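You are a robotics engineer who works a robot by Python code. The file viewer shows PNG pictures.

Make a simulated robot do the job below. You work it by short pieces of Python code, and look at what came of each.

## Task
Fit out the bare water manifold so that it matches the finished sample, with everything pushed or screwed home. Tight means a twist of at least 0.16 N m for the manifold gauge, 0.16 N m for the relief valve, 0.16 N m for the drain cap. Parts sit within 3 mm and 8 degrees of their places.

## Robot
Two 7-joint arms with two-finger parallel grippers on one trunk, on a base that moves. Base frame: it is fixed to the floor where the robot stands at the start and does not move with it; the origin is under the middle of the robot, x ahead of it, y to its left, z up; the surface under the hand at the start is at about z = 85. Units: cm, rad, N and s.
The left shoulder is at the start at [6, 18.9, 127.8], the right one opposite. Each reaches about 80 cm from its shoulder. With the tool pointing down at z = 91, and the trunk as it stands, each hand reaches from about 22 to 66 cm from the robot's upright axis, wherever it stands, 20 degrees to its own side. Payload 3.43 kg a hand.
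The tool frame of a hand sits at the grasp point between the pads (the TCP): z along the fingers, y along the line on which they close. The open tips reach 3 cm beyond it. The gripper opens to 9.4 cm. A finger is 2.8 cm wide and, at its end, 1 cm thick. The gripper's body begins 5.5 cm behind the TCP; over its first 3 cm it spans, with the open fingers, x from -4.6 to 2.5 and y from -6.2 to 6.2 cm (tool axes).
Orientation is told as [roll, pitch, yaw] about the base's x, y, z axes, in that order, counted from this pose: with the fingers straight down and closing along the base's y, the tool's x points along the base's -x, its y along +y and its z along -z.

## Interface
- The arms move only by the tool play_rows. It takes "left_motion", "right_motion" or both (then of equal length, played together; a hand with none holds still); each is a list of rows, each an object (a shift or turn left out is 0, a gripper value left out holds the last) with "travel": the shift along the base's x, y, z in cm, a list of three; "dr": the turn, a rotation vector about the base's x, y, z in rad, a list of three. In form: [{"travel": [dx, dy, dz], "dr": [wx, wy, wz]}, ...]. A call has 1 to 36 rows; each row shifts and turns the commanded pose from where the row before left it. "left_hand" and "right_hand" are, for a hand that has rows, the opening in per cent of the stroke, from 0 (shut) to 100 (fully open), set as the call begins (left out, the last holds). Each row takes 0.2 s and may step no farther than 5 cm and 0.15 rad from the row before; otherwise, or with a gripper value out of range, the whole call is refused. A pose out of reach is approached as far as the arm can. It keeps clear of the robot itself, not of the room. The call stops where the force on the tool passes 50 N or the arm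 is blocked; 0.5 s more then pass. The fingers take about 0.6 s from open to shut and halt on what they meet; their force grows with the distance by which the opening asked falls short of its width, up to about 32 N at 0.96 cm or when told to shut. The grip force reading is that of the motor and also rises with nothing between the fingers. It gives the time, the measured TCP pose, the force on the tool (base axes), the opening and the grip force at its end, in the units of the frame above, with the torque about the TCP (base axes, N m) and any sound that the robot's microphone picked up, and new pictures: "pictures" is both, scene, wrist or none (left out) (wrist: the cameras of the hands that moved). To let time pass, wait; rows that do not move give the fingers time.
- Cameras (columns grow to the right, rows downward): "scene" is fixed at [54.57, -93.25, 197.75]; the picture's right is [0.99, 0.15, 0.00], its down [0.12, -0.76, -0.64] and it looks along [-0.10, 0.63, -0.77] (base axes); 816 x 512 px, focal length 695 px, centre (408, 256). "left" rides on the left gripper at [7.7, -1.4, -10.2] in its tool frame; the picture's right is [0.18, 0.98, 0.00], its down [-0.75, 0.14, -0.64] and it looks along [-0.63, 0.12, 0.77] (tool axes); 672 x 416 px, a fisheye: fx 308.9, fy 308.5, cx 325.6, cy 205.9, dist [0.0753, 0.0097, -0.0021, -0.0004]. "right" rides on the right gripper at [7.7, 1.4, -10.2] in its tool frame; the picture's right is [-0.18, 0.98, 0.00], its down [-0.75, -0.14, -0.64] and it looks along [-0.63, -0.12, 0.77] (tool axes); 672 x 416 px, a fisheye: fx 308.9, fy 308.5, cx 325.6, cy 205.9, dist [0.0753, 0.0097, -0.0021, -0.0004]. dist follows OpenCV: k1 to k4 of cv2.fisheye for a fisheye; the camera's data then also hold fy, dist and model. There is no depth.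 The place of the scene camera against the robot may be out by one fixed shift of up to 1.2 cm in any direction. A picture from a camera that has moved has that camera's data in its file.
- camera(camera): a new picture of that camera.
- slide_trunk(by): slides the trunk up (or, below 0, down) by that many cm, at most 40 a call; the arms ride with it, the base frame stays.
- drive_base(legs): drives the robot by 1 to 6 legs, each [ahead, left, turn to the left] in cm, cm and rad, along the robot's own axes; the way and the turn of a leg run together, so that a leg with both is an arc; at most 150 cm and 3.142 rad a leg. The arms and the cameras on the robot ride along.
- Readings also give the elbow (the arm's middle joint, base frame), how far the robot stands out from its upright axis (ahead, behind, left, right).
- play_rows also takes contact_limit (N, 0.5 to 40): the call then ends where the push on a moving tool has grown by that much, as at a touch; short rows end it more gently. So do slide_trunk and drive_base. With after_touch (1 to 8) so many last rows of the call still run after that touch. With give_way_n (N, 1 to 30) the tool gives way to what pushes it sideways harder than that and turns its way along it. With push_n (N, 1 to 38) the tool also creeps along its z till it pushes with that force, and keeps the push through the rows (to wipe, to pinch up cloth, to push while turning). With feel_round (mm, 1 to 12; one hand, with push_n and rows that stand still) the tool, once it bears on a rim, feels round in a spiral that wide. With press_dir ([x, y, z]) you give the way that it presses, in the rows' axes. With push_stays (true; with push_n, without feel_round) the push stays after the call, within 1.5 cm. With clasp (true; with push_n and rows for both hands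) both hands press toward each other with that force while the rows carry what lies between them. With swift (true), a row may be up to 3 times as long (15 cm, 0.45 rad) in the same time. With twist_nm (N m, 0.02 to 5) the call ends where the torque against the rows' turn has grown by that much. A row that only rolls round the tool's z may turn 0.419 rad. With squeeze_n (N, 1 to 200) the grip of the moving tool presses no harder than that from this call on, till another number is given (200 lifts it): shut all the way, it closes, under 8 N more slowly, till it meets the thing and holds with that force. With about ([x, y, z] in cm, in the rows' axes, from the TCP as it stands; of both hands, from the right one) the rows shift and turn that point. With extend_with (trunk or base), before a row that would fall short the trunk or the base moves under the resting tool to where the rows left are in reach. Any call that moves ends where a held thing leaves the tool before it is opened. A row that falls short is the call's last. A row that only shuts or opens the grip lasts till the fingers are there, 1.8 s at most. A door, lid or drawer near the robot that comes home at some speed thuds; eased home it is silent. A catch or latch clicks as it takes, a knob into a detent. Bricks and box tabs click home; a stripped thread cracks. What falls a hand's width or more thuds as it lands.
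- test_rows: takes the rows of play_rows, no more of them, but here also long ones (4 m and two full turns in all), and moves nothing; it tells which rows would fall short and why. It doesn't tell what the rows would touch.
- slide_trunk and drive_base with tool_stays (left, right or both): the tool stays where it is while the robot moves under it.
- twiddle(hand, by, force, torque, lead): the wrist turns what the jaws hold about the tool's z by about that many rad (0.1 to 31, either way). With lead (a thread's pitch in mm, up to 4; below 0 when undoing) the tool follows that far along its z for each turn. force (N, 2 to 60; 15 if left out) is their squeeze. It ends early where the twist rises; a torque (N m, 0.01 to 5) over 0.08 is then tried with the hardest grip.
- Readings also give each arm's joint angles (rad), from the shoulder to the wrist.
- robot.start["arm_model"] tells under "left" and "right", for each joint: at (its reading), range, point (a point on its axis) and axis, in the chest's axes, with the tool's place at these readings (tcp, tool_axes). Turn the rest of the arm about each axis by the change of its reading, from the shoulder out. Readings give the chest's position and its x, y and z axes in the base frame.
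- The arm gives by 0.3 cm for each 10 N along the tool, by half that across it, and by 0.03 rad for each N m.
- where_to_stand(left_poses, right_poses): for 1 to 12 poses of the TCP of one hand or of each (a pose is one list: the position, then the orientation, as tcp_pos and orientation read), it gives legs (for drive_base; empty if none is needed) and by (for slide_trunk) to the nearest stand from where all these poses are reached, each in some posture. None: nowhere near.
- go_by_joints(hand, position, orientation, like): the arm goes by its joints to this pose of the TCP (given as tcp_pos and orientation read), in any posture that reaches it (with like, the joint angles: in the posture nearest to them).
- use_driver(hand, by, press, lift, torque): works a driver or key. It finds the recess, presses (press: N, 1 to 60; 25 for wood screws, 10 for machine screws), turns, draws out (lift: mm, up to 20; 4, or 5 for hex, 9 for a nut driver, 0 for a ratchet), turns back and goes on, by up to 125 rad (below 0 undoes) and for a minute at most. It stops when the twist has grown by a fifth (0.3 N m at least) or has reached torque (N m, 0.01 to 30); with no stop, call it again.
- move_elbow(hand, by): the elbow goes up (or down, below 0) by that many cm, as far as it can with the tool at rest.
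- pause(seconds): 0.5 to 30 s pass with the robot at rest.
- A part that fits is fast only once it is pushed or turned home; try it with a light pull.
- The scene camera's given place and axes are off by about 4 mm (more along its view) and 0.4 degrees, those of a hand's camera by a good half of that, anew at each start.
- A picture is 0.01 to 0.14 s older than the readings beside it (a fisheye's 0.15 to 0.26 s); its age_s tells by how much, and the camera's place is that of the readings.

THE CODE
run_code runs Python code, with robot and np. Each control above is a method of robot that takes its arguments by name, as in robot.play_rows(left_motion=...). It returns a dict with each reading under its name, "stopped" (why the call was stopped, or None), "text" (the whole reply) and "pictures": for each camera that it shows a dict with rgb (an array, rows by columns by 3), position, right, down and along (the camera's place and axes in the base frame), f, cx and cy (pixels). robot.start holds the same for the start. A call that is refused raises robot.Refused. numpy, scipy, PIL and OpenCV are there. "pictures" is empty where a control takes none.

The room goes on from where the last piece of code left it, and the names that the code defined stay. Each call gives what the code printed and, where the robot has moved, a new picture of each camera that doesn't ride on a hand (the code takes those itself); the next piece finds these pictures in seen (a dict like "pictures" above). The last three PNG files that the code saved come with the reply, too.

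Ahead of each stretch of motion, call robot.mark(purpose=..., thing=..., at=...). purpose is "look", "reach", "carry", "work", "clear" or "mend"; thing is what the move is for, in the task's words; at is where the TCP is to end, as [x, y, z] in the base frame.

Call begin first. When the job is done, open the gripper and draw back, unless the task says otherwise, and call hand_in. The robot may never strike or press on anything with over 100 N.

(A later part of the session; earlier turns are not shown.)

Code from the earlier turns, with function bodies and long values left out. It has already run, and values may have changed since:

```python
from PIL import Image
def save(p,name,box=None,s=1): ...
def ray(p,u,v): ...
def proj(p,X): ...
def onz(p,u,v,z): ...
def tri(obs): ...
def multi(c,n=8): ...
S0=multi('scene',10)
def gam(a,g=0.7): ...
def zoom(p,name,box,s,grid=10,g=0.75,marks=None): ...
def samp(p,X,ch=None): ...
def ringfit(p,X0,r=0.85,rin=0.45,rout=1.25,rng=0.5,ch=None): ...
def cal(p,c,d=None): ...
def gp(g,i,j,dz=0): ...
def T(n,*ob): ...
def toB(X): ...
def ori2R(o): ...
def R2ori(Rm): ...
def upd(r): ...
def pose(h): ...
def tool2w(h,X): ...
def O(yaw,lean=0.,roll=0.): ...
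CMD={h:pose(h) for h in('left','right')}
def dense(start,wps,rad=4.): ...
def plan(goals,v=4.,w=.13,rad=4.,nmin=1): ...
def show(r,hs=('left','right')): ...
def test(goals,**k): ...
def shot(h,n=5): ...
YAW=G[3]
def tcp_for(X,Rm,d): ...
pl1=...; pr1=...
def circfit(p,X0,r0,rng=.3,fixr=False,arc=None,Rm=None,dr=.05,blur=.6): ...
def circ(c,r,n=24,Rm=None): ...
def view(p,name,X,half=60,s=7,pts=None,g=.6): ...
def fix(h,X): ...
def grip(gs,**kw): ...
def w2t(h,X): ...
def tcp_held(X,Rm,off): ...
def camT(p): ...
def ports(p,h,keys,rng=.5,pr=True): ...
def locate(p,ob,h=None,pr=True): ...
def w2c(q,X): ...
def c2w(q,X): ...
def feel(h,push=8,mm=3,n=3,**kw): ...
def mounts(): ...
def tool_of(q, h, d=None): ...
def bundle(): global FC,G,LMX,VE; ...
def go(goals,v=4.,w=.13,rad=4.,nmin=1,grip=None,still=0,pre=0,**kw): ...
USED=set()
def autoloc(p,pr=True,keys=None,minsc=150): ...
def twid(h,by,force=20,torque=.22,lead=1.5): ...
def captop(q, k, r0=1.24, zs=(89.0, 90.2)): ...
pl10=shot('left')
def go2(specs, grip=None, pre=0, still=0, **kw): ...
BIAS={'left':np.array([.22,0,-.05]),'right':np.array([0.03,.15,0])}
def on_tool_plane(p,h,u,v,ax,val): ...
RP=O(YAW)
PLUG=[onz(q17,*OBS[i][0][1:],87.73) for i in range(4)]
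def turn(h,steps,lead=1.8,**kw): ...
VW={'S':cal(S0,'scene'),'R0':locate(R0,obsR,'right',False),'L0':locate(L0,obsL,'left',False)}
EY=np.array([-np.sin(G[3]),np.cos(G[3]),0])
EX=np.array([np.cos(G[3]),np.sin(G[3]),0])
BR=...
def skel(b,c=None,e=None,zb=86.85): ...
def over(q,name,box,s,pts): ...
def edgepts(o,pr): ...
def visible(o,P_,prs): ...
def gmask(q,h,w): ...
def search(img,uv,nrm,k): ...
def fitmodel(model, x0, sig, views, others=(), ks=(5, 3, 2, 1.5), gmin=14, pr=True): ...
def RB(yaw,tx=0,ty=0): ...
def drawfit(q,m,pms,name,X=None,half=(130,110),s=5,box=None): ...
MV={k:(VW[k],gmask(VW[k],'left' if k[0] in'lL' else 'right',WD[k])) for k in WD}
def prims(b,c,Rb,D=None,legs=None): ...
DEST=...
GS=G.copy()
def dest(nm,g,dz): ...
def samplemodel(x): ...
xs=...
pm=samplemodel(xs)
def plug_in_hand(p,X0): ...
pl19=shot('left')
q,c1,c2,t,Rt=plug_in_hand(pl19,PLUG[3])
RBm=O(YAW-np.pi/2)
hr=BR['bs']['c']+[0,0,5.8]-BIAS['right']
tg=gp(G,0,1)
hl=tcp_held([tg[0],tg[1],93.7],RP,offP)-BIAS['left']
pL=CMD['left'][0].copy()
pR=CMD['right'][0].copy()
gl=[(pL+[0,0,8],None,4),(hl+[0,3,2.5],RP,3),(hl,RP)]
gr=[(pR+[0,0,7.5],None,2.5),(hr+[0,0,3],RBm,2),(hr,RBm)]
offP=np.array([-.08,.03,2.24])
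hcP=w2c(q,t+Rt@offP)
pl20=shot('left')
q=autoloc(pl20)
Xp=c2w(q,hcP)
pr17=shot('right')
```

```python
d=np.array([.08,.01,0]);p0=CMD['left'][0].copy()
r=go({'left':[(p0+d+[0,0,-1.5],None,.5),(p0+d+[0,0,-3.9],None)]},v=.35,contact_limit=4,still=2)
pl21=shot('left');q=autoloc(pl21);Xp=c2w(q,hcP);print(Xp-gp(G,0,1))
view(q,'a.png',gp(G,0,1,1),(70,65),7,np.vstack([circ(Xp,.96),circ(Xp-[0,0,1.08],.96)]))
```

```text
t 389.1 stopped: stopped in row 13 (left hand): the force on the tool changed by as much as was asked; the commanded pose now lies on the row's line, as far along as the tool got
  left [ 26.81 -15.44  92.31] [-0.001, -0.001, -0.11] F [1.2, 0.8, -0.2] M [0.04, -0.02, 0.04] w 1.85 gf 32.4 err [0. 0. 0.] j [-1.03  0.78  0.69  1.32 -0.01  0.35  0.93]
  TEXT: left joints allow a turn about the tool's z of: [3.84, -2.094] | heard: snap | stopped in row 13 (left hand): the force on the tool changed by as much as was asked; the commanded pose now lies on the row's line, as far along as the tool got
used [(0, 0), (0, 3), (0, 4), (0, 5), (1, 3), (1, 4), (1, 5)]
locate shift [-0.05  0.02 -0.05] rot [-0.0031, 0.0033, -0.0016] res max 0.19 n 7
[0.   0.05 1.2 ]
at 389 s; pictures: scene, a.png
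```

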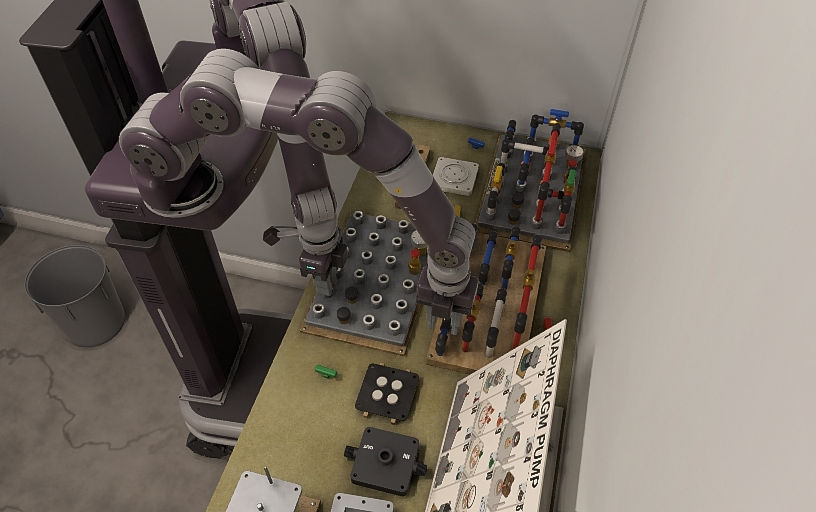

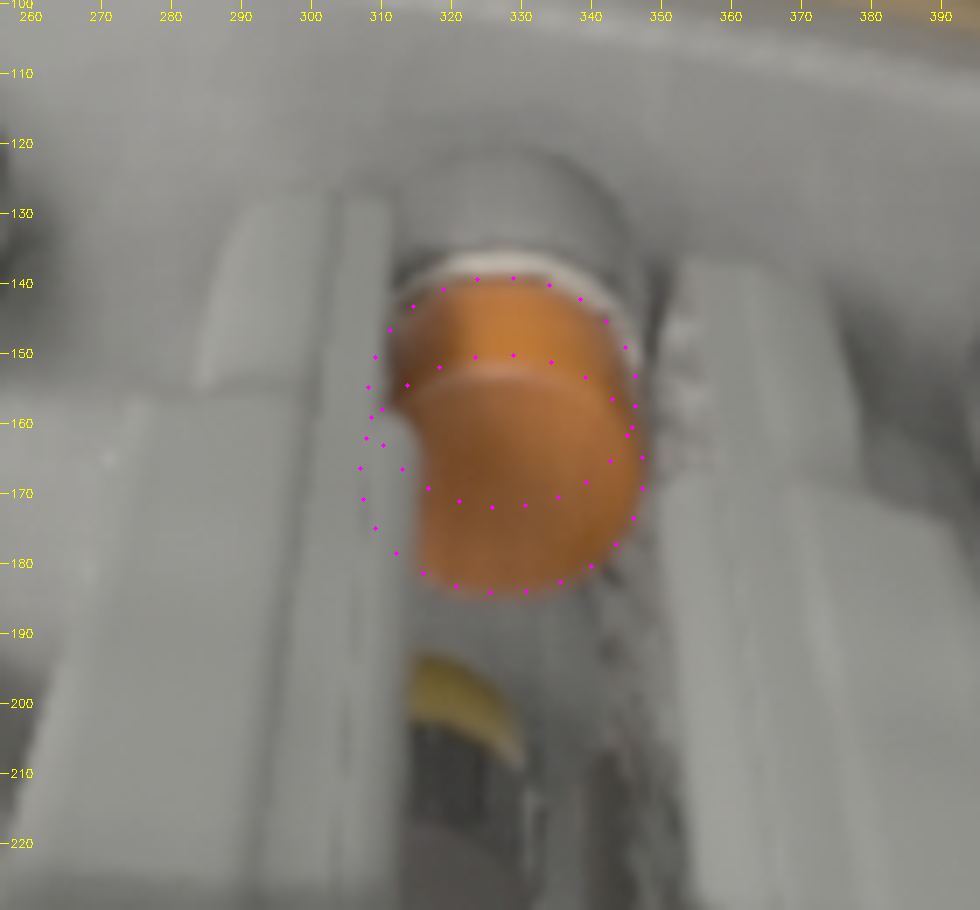

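```python
robot.mark(purpose='work',thing='orange plug',at=pose('left')[0].tolist())
p0=CMD['left'][0].copy()
r=go({'left':[(p0+[0,0,-.6],None)]},v=.1,contact_limit=11,still=2)
pl22=shot('left');q=autoloc(pl22);Xp=c2w(q,hcP);print(Xp-gp(G,0,1),captop(q,(0,1),.96,(89.4,90.4)),captop(autoloc(pl21,False),(0,1),.96,(89.4,90.4)))
view(q,'a.png',gp(G,0,1,1),(70,65),7,np.vstack([circ(Xp,.96),circ(Xp-[0,0,1.08],.96)]))
# plug height in the sample, for comparison
for k in('R0','L0','r4'):
    qq=MV[k][0];print(k,[np.round(circfit(qq,gp(GS,0,1,dz),.96,rng=.1,fixr=True)[0]-gp(GS,0,1),2) for dz in(1.0,1.2)])
```

```text
t 390.9 stopped: stopped in row 6 (left hand): the force on the tool changed by as much as was asked; the commanded pose now lies on the row's line, as far along as the tool got
  left [ 26.81 -15.44  92.31] [-0.001, -0.001, -0.11] F [1.0, 1.0, -1.1] M [0.03, -0.02, -0.01] w 1.85 gf 31.2 err [0. 0. 0.] j [-1.03  0.78  0.69  1.32 -0.01  0.35  0.92]
  TEXT: left joints allow a turn about the tool's z of: [3.84, -2.094] | stopped in row 6 (left hand): the force on the tool changed by as much as was asked; the commanded pose now lies on the row's line, as far along as the tool got
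used [(0, 0), (0, 3), (0, 4), (0, 5), (1, 3), (1, 4), (1, 5)]
locate shift [-0.06  0.02 -0.05] rot [-0.0026, 0.0032, -0.0017] res max 0.19 n 7
[0.   0.05 1.2 ] 90.01000000000032 90.01000000000032
R0 [array([0.19, 0.35, 1.  ]), array([-0.  ,  0.12,  1.2 ])]
L0 [array([0.07, 0.13, 1.  ]), array([-0.17,  0.08,  1.2 ])]
r4 [array([-0.73, -0.69,  1.  ]), array([-1.18, -1.15,  1.2 ])]
at 391 s; pictures: scene, a.png
```

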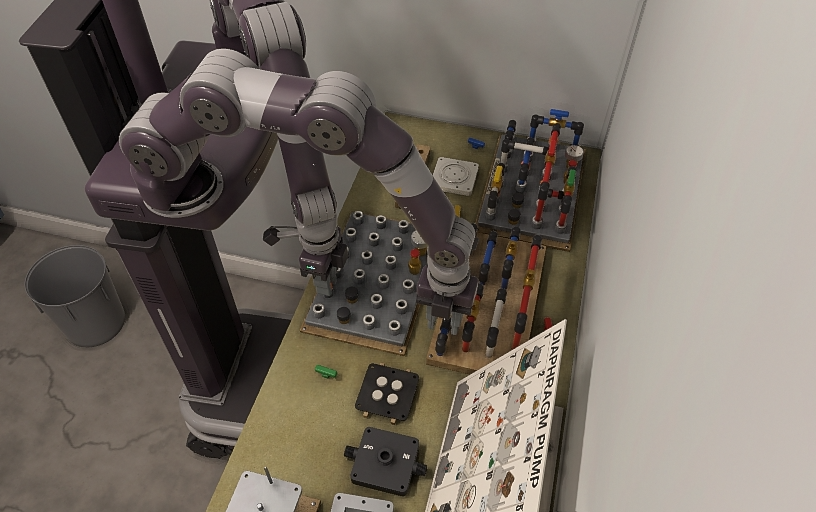

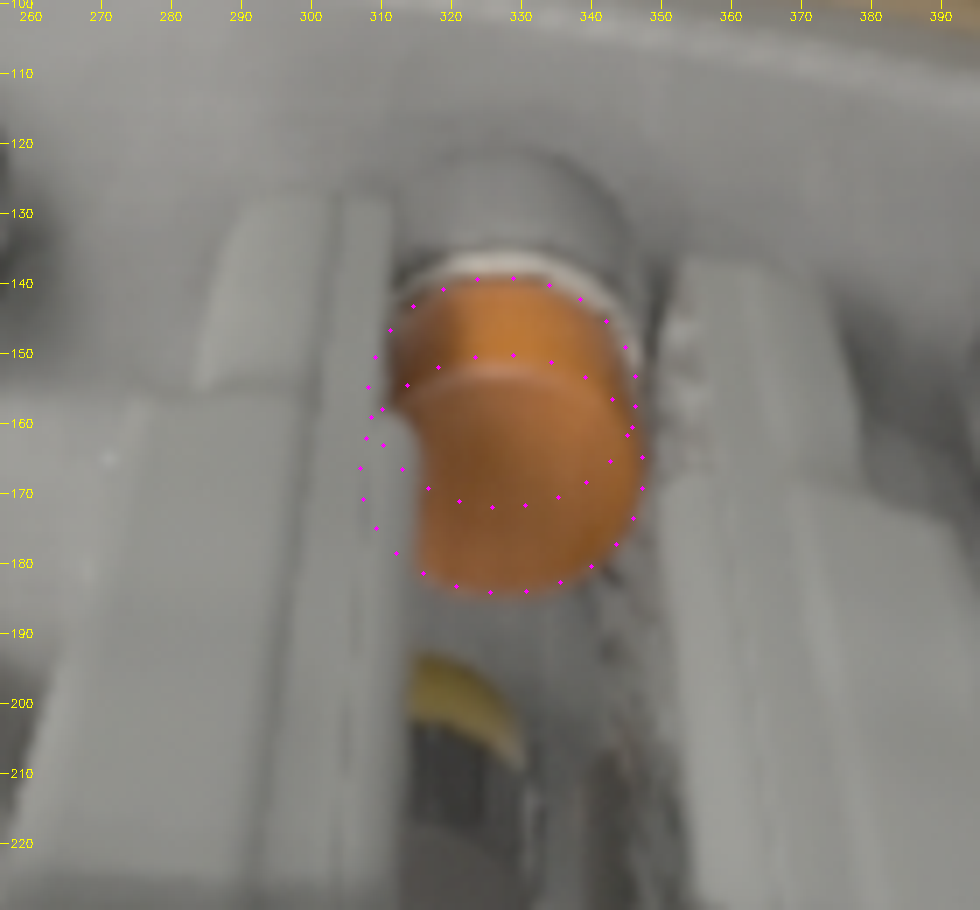

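```python
USED.add((0,1))
def plug_pick(i):
    tgt=np.array([*PLUG[i][:2],90.25])-BIAS['left'];p0=CMD['left'][0].copy()
    robot.mark(purpose='reach',thing='orange plug',at=(tgt-[0,0,.25]).tolist())
    r=go({'left':[(p0+[0,0,6],None,3),(tgt+[0,0,7],RP,3.5),(tgt,RP)]},v=3.5,grip={'left':3.3},pre=3)
    p=shot('left');q_=cal(p,'left');t_,R_=tool_of(q_,'left');c,r_,uv=circfit(q_,PLUG[i],.96,rng=.3,fixr=True);print('plug',c,'tool',t_,'off',(c-t_)@R_)
    view(q_,'a.png',c,(70,55),6,circ(c,.96));return c,t_
c,t=plug_pick(2)
```

```text
t 395.7 stopped: None
  left [38.51 23.71 90.33] [-0.003, -0.002, -0.108] F [0.1, 0.1, -0.5] M [-0.01, -0.01, 0.04] w 3.33 gf 0.1 err [-0.01  0.05  0.03] j [ 0.15  0.67  0.85  1.5   0.02  0.12 -0.28]
  TEXT: left joints allow a turn about the tool's z of: [5.585, -6.109]
plug [38.62 23.58 87.73] tool [38.65 23.73 90.26] off [ 0.01 -0.14  2.53]
at 396 s; pictures: scene, a.png
```

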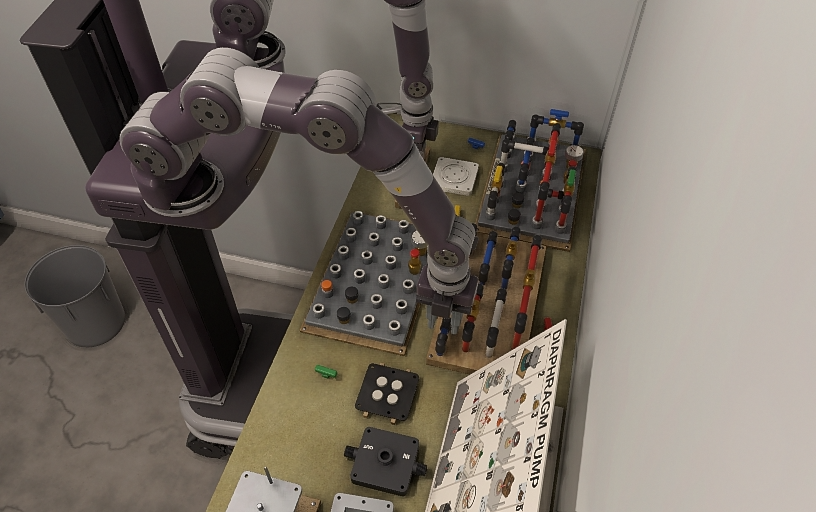

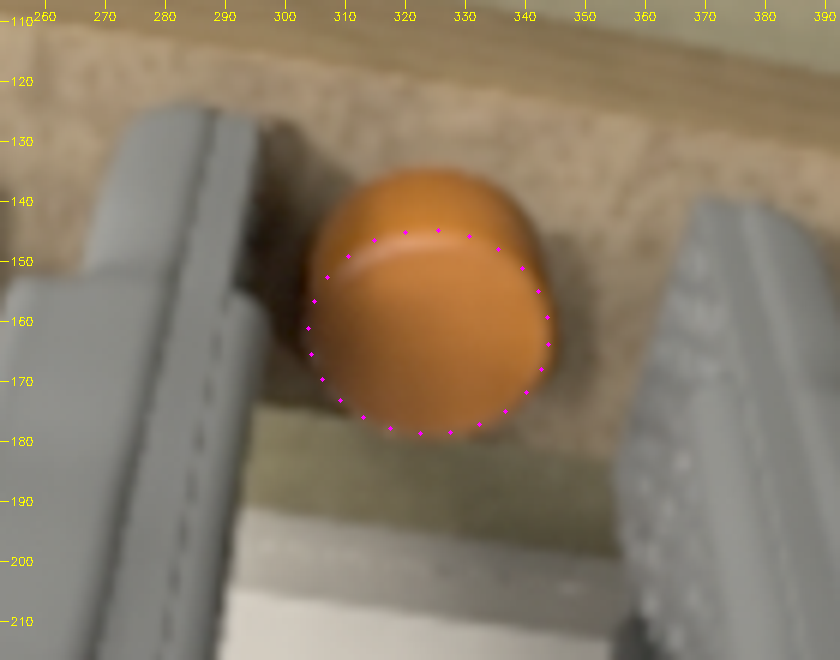

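```python
def plug_carry(c,t,k):
    global hcP
    go({'left':[(CMD['left'][0]+np.array([c[0],c[1]-.03,89.97])-t,None)]},grip={'left':2.5})
    grip({'left':0})
    p=shot('left');q_,c1,c2,t_,R_=plug_in_hand(p,c);off=((c1+c2)/2-t_)@R_;off[1]=np.clip(off[1],-.02,.08);off[2]=((c1-t_)@R_)[2];hcP=w2c(q_,t_+R_@off);print('off',off)
    tg=gp(G,*k);hl=tcp_held([tg[0],tg[1],93.2],RP,off)-np.array([.1,0,-.1]);p0=CMD['left'][0].copy()
    robot.mark(purpose='carry',thing='orange plug',at=(hl-[0,0,3.2]).tolist())
    go({'left':[(p0+[0,0,8],None,4),(hl+[0,1.5,3],RP,3),(hl,RP)]},v=3.3)
    p=shot('left');q_=autoloc(p);Xp=c2w(q_,hcP);print('plug-port',Xp-tg)
    view(q_,'a.png',gp(G,*k,2),(70,65),6,np.vstack([circ(Xp,.96),circ(Xp-[0,0,1.08],.96),circ(Xp-[0,0,2.6],.58),circ(tg,.62)]));return Xp-tg
def plug_push(e,k):
    d=np.array([-e[0],-e[1],0]);p0=CMD['left'][0].copy();h=e[2]-1.2
    robot.mark(purpose='work',thing='orange plug',at=(p0+d-[0,0,h]).tolist())
    r=go({'left':[(p0+d+[0,0,-(h-2)],None,.4),(p0+d+[0,0,-h-.7],None)]},v=.3,contact_limit=11,still=2)
    p=shot('left');USED.add(k);q_=autoloc(p);Xp=c2w(q_,hcP);print('plug-port',Xp-gp(G,*k),captop(q_,k,.96,(89.4,91.4)))
    view(q_,'b.png',gp(G,*k,1),(70,65),6,np.vstack([circ(Xp,.96),circ(Xp-[0,0,1.08],.96)]));return r
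e=plug_carry(c,t,(2,2))
```

```text
t 397.1 stopped: None
  left [38.45 23.6  90.01] [-0.003, 0.0, -0.108] F [0.0, 0.0, -0.4] M [-0.01, 0.01, 0.01] w 2.45 gf 0.1 err [-0.04  0.12 -0.  ] j [ 0.14  0.68  0.85  1.49  0.02  0.12 -0.27]
  TEXT: left joints allow a turn about the tool's z of: [2.793, -6.109]
t 397.7 stopped: None
  left [38.47 23.65 90.03] [-0.001, 0.001, -0.109] F [0.8, 3.1, 0.0] M [0.08, -0.02, 0.01] w 1.85 gf 31.4 err [-0.02  0.17  0.02] j [ 0.14  0.68  0.85  1.49  0.01  0.12 -0.26]
  TEXT: left joints allow a turn about the tool's z of: [2.793, -6.109]
top [38.67 23.58 87.73] [0.1  0.08 2.2 ] head bottom [38.68 23.54 86.65] [0.09 0.04 3.28]
off [0.1  0.06 2.2 ]
t 401.2 stopped: None
  left [ 37.67 -11.64  95.52] [-0.001, -0.004, -0.108] F [-0.7, 0.8, -0.3] M [-0.01, 0.0, -0.02] w 1.86 gf 31.7 err [ 0.1  -0.12  0.02] j [-0.77  0.79  0.59  1.25 -0.01  0.5   0.67]
  TEXT: left joints allow a turn about the tool's z of: [3.665, -2.269]
used [(0, 5), (1, 2), (1, 3), (1, 4), (1, 5), (2, 0), (2, 1), (2, 3), (2, 4), (2, 5), (3, 0), (3, 5)]
locate shift [-0.   -0.01  0.02] rot [0.0025, 0.0036, -0.0001] res max 0.4 n 12
plug-port [ 0.07 -0.07  4.51]
at 401 s; pictures: scene, a.png
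```

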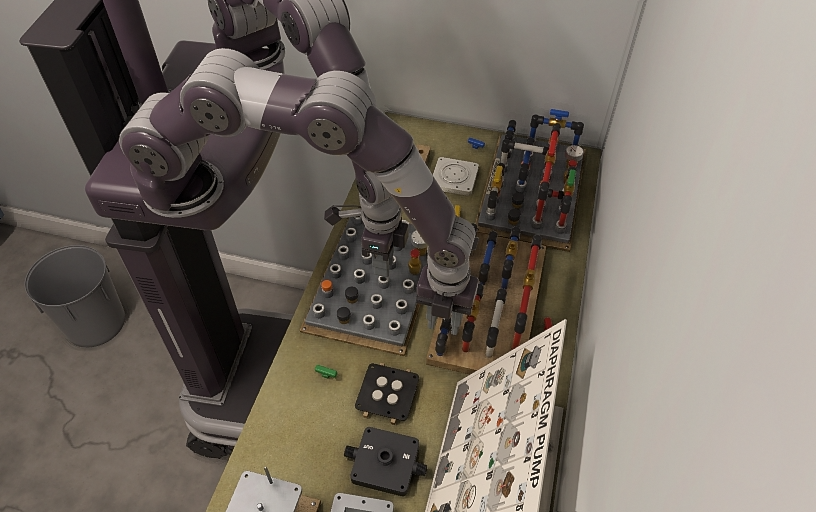

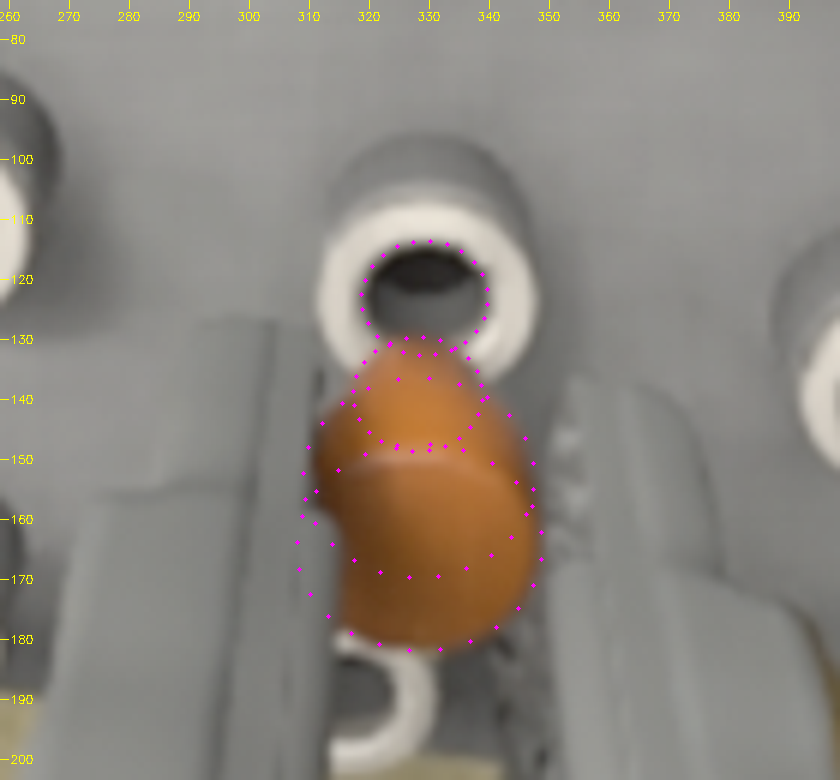

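```python
r=plug_push(e,(2,2))
if 'snap' in r['text']:
    c,t=plug_pick(1)
```

```text
t 404.6 stopped: stopped in row 15 (left hand): the force on the tool changed by as much as was asked; the commanded pose now lies on the row's line, as far along as the tool got
  left [ 37.6  -11.51  92.4 ] [0.001, -0.004, -0.108] F [1.6, 3.0, 1.5] M [0.03, 0.01, -0.02] w 1.86 gf 32.4 err [0. 0. 0.] j [-0.77  0.89  0.6   1.2  -0.01  0.46  0.67]
  TEXT: left joints allow a turn about the tool's z of: [3.665, -2.269] | heard: snap | stopped in row 15 (left hand): the force on the tool changed by as much as was asked; the commanded pose now lies on the row's line, as far along as the tool got
used [(1, 2), (1, 3), (1, 4), (1, 5), (2, 0), (2, 1), (2, 4), (2, 5), (3, 0), (3, 5)]
locate shift [-0.03 -0.03  0.04] rot [-0.0009, 0.0043, -0.0008] res max 0.3 n 10
plug-port [0.   0.05 1.21] 90.00000000000031
t 408.5 stopped: None
  left [37.83 18.57 90.01] [0.001, 0.002, -0.097] F [0.1, -0.6, 0.3] M [-0.01, 0.0, -0.03] w 3.35 gf 0.0 err [-0.17 -0.1  -0.29] j [-0.01  0.67  0.85  1.53 -0.03  0.09 -0.06]
  TEXT: left joints allow a turn about the tool's z of: [5.76, -5.934]
plug [38.12 18.67 87.73] tool [38.01 18.65 90.22] off [-0.11  0.02  2.48]
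at 408 s; pictures: scene, b.png, a.png
```

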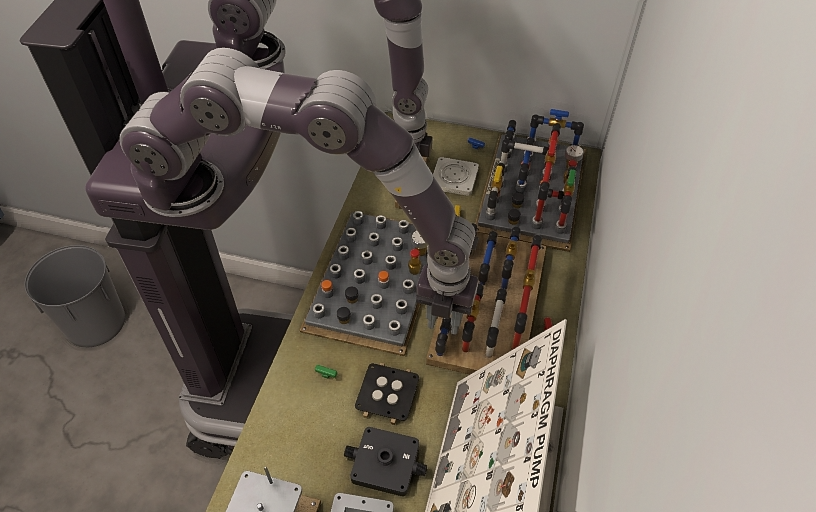

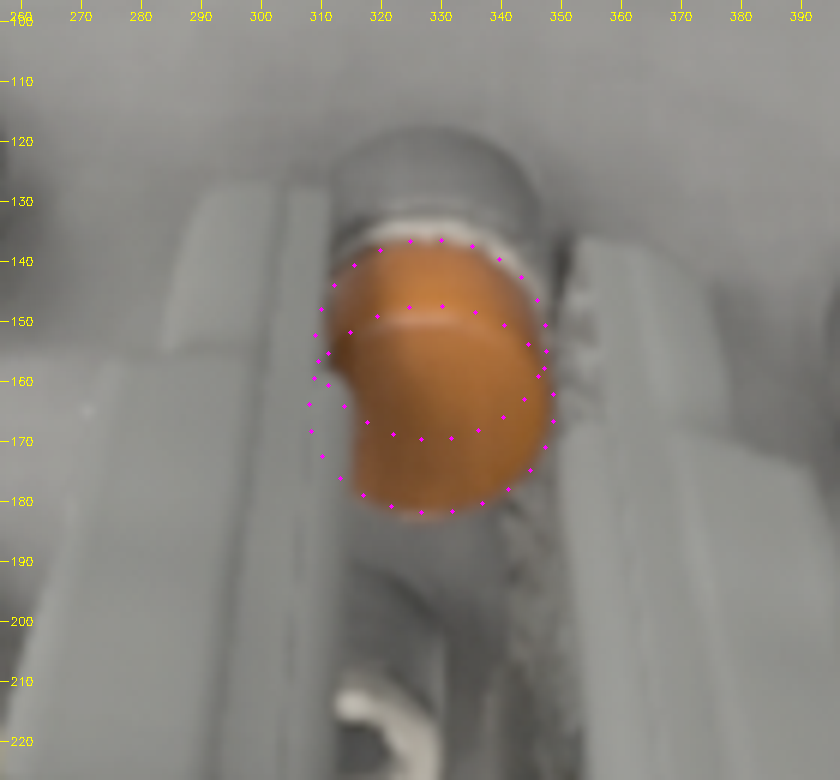

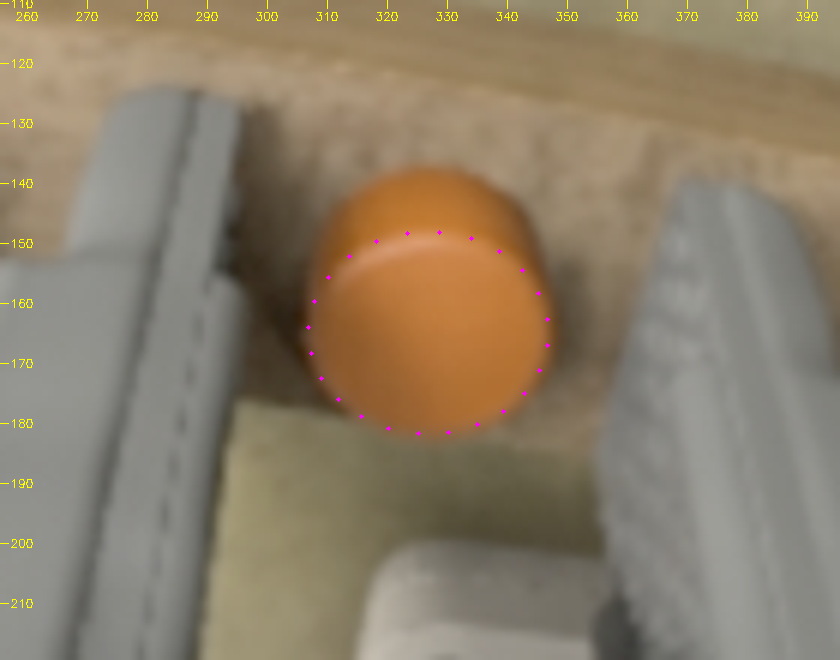

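```python
e=plug_carry(c,t,(1,3))
Image.open('a.png').save('c.png')
if np.hypot(e[0],e[1])<.4:
    r=plug_push(e,(1,3))
    if 'snap' in r['text']:
        c,t=plug_pick(0)
```

```text
t 409.2 stopped: None
  left [38.12 18.56 89.95] [0.001, 0.003, -0.101] F [0.6, 0.2, 0.2] M [0.02, 0.02, 0.01] w 2.43 gf 0.0 err [ 0.01 -0.1  -0.1 ] j [-0.01  0.68  0.85  1.52 -0.03  0.09 -0.06]
  TEXT: left joints allow a turn about the tool's z of: [5.76, -5.934]
t 409.8 stopped: None
  left [38.11 18.53 89.98] [0.001, 0.003, -0.101] F [-0.9, 0.4, -0.6] M [0.01, 0.01, 0.04] w 1.82 gf 31.9 err [ 0.   -0.13 -0.07] j [-0.01  0.68  0.85  1.52 -0.03  0.09 -0.06]
  TEXT: left joints allow a turn about the tool's z of: [5.76, -5.934]
top [38.3  18.69 87.73] [0.02 0.09 2.2 ] head bottom [38.29 18.64 86.65] [0.01 0.05 3.28]
off [0.01 0.07 2.2 ]
t 413.3 stopped: None
  left [32.87 -6.12 95.27] [0.003, 0.003, -0.101] F [0.7, 0.4, 0.3] M [0.01, 0.0, -0.02] w 1.82 gf 31.7 err [-0.15 -0.08 -0.23] j [-0.75  0.61  0.73  1.5  -0.    0.3   0.65]
  TEXT: left joints allow a turn about the tool's z of: [3.665, -2.269]
used [(0, 3), (0, 4), (0, 5), (1, 2), (1, 4), (1, 5), (2, 0), (2, 1), (2, 5), (3, 0)]
locate shift [-0.03  0.03  0.13] rot [-0.001, 0.0025, 0.0006] res max 0.41 n 10
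plug-port [-0.02 -0.1   4.31]
t 416.8 stopped: stopped in row 15 (left hand): the force on the tool changed by as much as was asked; the commanded pose now lies on the row's line, as far along as the tool got
  left [33.06 -6.07 92.31] [0.001, 0.003, -0.101] F [1.9, -1.1, -0.8] M [-0.06, -0.04, -0.01] w 1.82 gf 31.9 err [0. 0. 0.] j [-0.75  0.7   0.74  1.44 -0.    0.26  0.65]
  TEXT: left joints allow a turn about the tool's z of: [3.665, -2.269] | heard: snap | stopped in row 15 (left hand): the force on the tool changed by as much as was asked; the commanded pose now lies on the row's line, as far along as the tool got
used [(0, 2), (0, 3), (0, 4), (0, 5), (1, 2), (1, 5), (2, 0), (2, 1), (2, 5), (3, 0)]
locate shift [-0.09  0.02  0.05] rot [-0.0022, 0.005, 0.0] res max 0.35 n 10
plug-port [0.03 0.08 1.17] 90.01000000000032
t 420.3 stopped: None
  left [37.44 13.8  90.23] [0.0, 0.002, -0.101] F [0.1, -0.5, -0.2] M [-0.01, 0.04, 0.04] w 3.26 gf 0.1 err [-0.04  0.1  -0.07] j [-0.16  0.66  0.85  1.54  0.    0.09  0.06]
  TEXT: left joints allow a turn about the tool's z of: [5.934, -5.76]
plug [37.81 13.46 87.73] tool [37.73 13.73 90.26] off [-0.1  -0.26  2.53]
at 420 s; pictures: scene, c.png, b.png, a.png
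```

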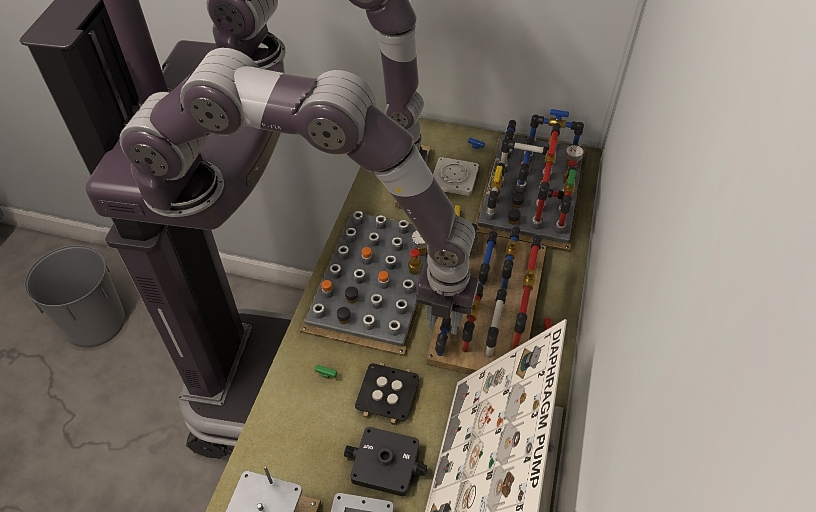

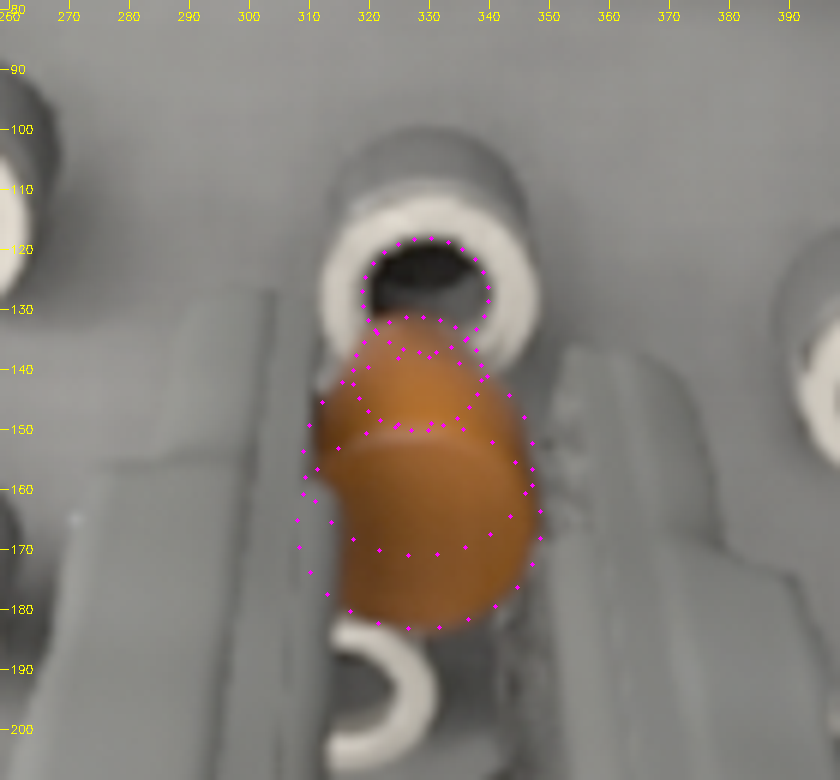

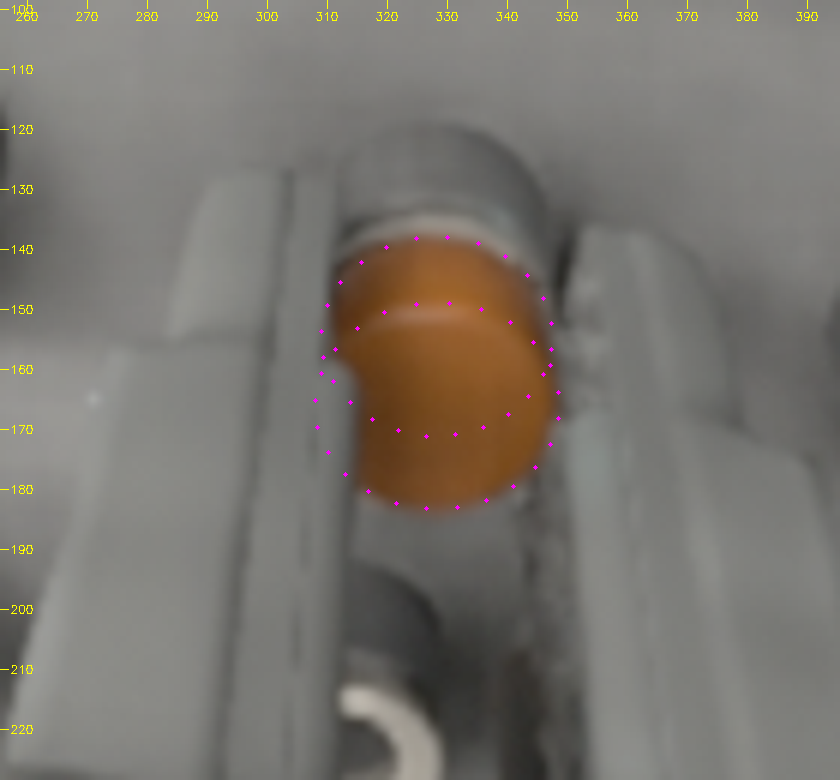

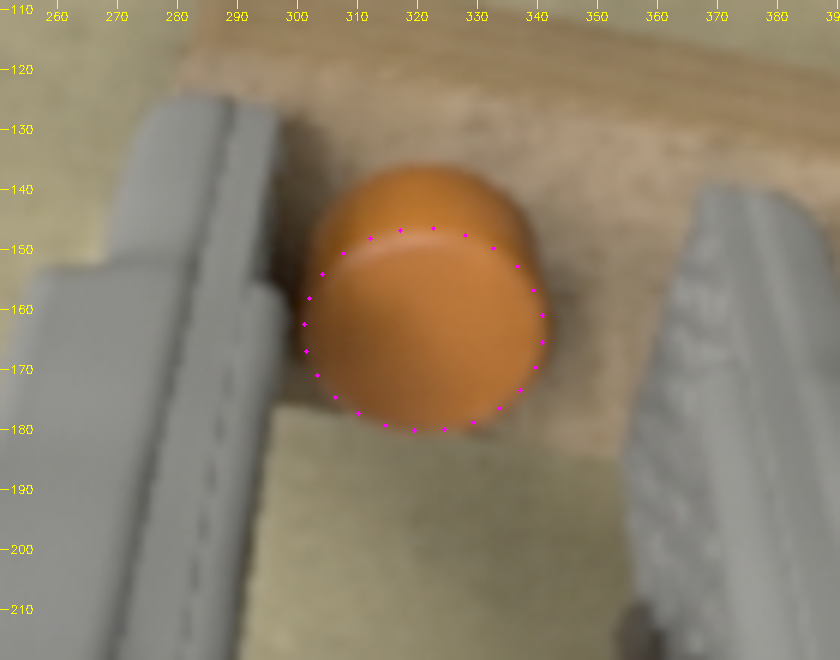

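```python
e=plug_carry(c,t,(2,5))
Image.open('a.png').save('c.png')
if np.hypot(e[0],e[1])<.4:
    r=plug_push(e+[0,.04,0],(2,5))
```

```text
t 420.8 stopped: None
  left [37.58 13.57 90.02] [0.0, 0.003, -0.101] F [0.7, 0.2, -0.9] M [-0.02, -0.02, 0.01] w 2.44 gf 0.1 err [0.03 0.17 0.01] j [-0.17  0.67  0.85  1.53 -0.    0.09  0.07]
  TEXT: left joints allow a turn about the tool's z of: [5.934, -5.76]
t 421.4 stopped: None
  left [37.55 13.53 90.05] [0.002, -0.003, -0.1] F [-0.2, -0.3, 0.4] M [-0.01, -0.04, -0.03] w 1.83 gf 32.0 err [-0.    0.13  0.04] j [-0.17  0.67  0.85  1.53 -0.04  0.08  0.11]
  TEXT: left joints allow a turn about the tool's z of: [5.934, -5.76]
top [37.87 13.67 87.73] [-0.09  0.13  2.32] head bottom [37.83 13.61 86.65] [-0.06  0.06  3.4 ]
off [-0.08  0.08  2.32]
t 423.3 stopped: None
  left [38.9   3.45 95.57] [0.0, -0.002, -0.101] F [0.7, -0.5, 0.4] M [-0.01, 0.0, -0.01] w 1.83 gf 31.6 err [-0.02  0.05 -0.05] j [-0.44  0.59  0.74  1.53 -0.    0.28  0.34]
  TEXT: left joints allow a turn about the tool's z of: [3.316, -2.618]
used [(1, 4), (1, 5), (2, 1), (2, 3), (2, 4), (3, 1), (3, 2)]
locate shift [0.05 0.08 0.05] rot [0.0043, 0.0023, -0.0006] res max 0.18 n 7
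plug-port [0.01 0.17 4.41]
t 426.7 stopped: stopped in row 15 (left hand): the force on the tool changed by as much as was asked; the commanded pose now lies on the row's line, as far along as the tool got
  left [39.03  3.51 92.28] [0.005, -0.002, -0.1] F [1.8, 2.4, 1.2] M [0.03, 0.02, 0.01] w 1.83 gf 31.3 err [0. 0. 0.] j [-0.44  0.69  0.75  1.46 -0.02  0.24  0.36]
  TEXT: left joints allow a turn about the tool's z of: [3.316, -2.618] | heard: snap | stopped in row 15 (left hand): the force on the tool changed by as much as was asked; the commanded pose now lies on the row's line, as far along as the tool got
used [(1, 2), (1, 4), (1, 5), (2, 3), (2, 4), (3, 1), (3, 2)]
locate shift [-0.07  0.17 -0.1 ] rot [0.0009, 0.0036, 0.0013] res max 0.19 n 7
plug-port [0.08 0.07 1.14] 90.04000000000033
at 427 s; pictures: scene, a.png, c.png, b.png
```

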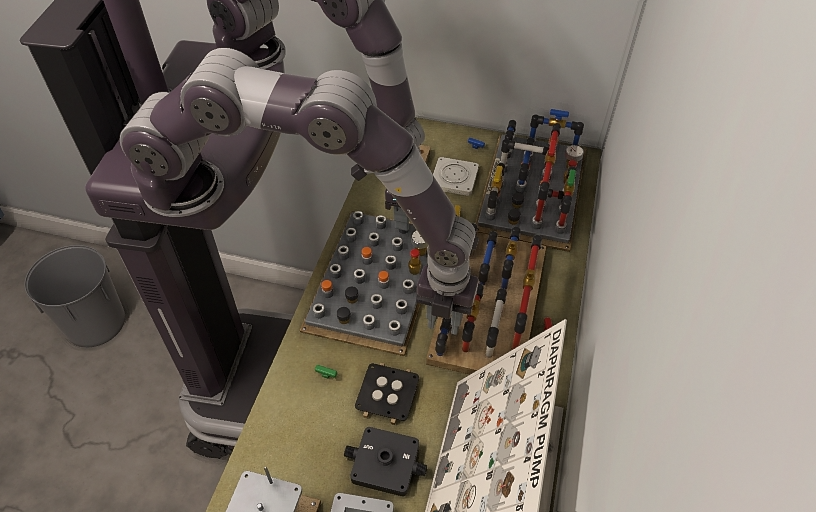

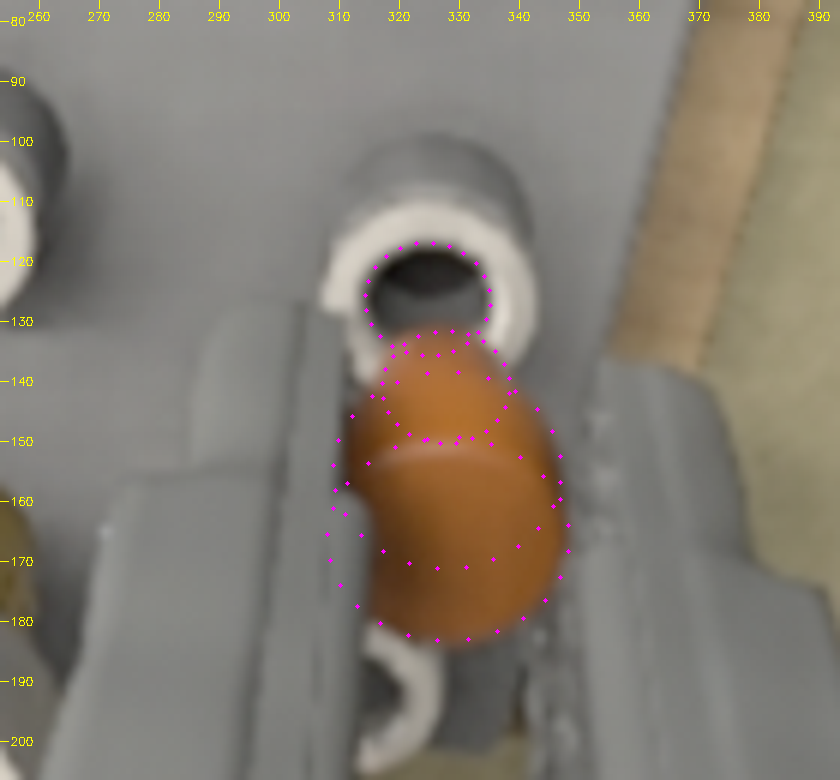

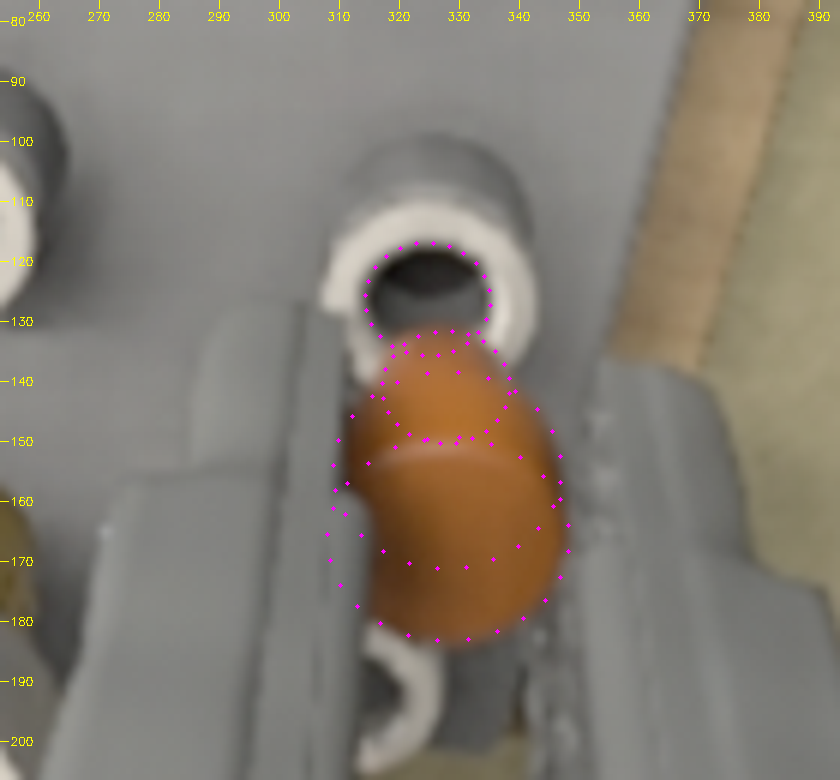

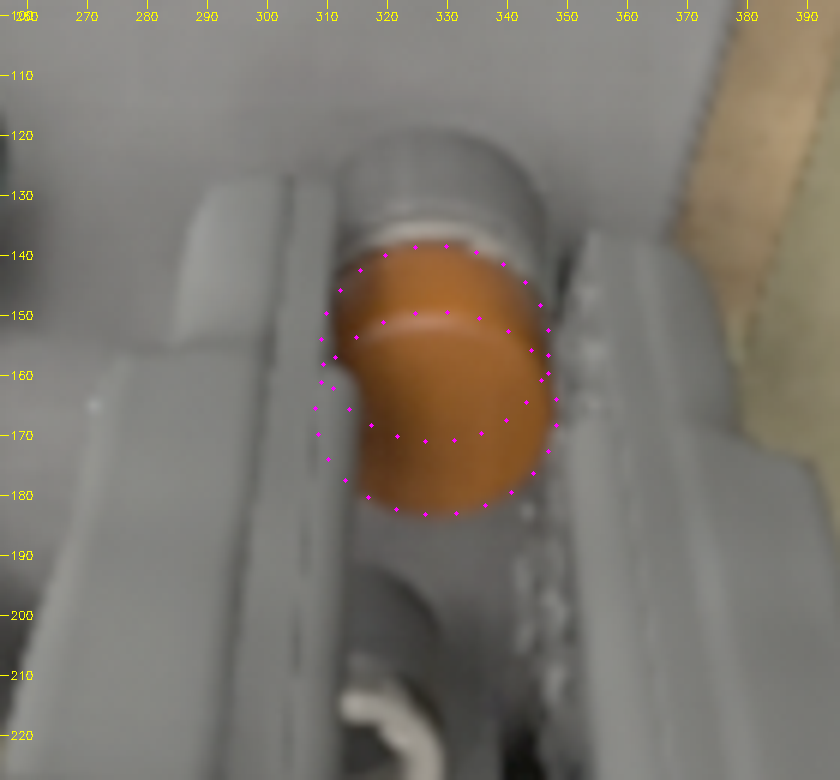

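```python
VW['l1']=cal(pl1,'left');VW['l10']=cal(pl10,'left');VW['r1']=cal(pr1,'right');VW['l20']=locate(pl20,pl20['ob'],pr=False)
USED_=set(USED);USED.clear();USED.update({(0,1)});pr17['w']=3.22;VW['r17']=autoloc(pr17,minsc=120);USED.update(USED_)
def tile(items,name,cols=3,half=(45,35),s=5):
    ims=[]
    for it in items:
        view(it[0],'_t.png',it[1],half,s,it[2] if len(it)>2 else None,g=.7);ims.append(np.array(Image.open('_t.png').resize((int(2*half[0]*s),int(2*half[1]*s)))))
    while len(ims)%cols: ims.append(ims[0]*0)
    import os;os.remove('_t.png')
    Image.fromarray(np.vstack([np.hstack(ims[i:i+cols]) for i in range(0,len(ims),cols)])).save(name)
HB=np.array([51.8,34.5,86]);HY=np.array([49.7,10.7,86]);HG=np.array([30.6,-31.9,86]);HR=np.array([70,-15.8,86])
tile([(VW['l10'],HB),(VW['l1'],HB),(VW['r11'],HB),(VW['r11'],HY),(VW['l17'],HY),(VW['L0'],HY),(VW['r1'],HG),(VW['l20'],HG),(VW['r17'],HG)],'a.png')
tile([(VW['r16'],HR),(VW['l17'],HR),(VW['l16'],HR)],'b.png')
```

```text
used [(0, 0), (1, 2), (2, 0), (2, 1), (2, 2), (3, 0), (3, 1)]
locate shift [0.23 0.07 0.1 ] rot [0.0014, -0.0031, 0.0001] res max 0.09 n 7
at 427 s; pictures: a.png, b.png
```

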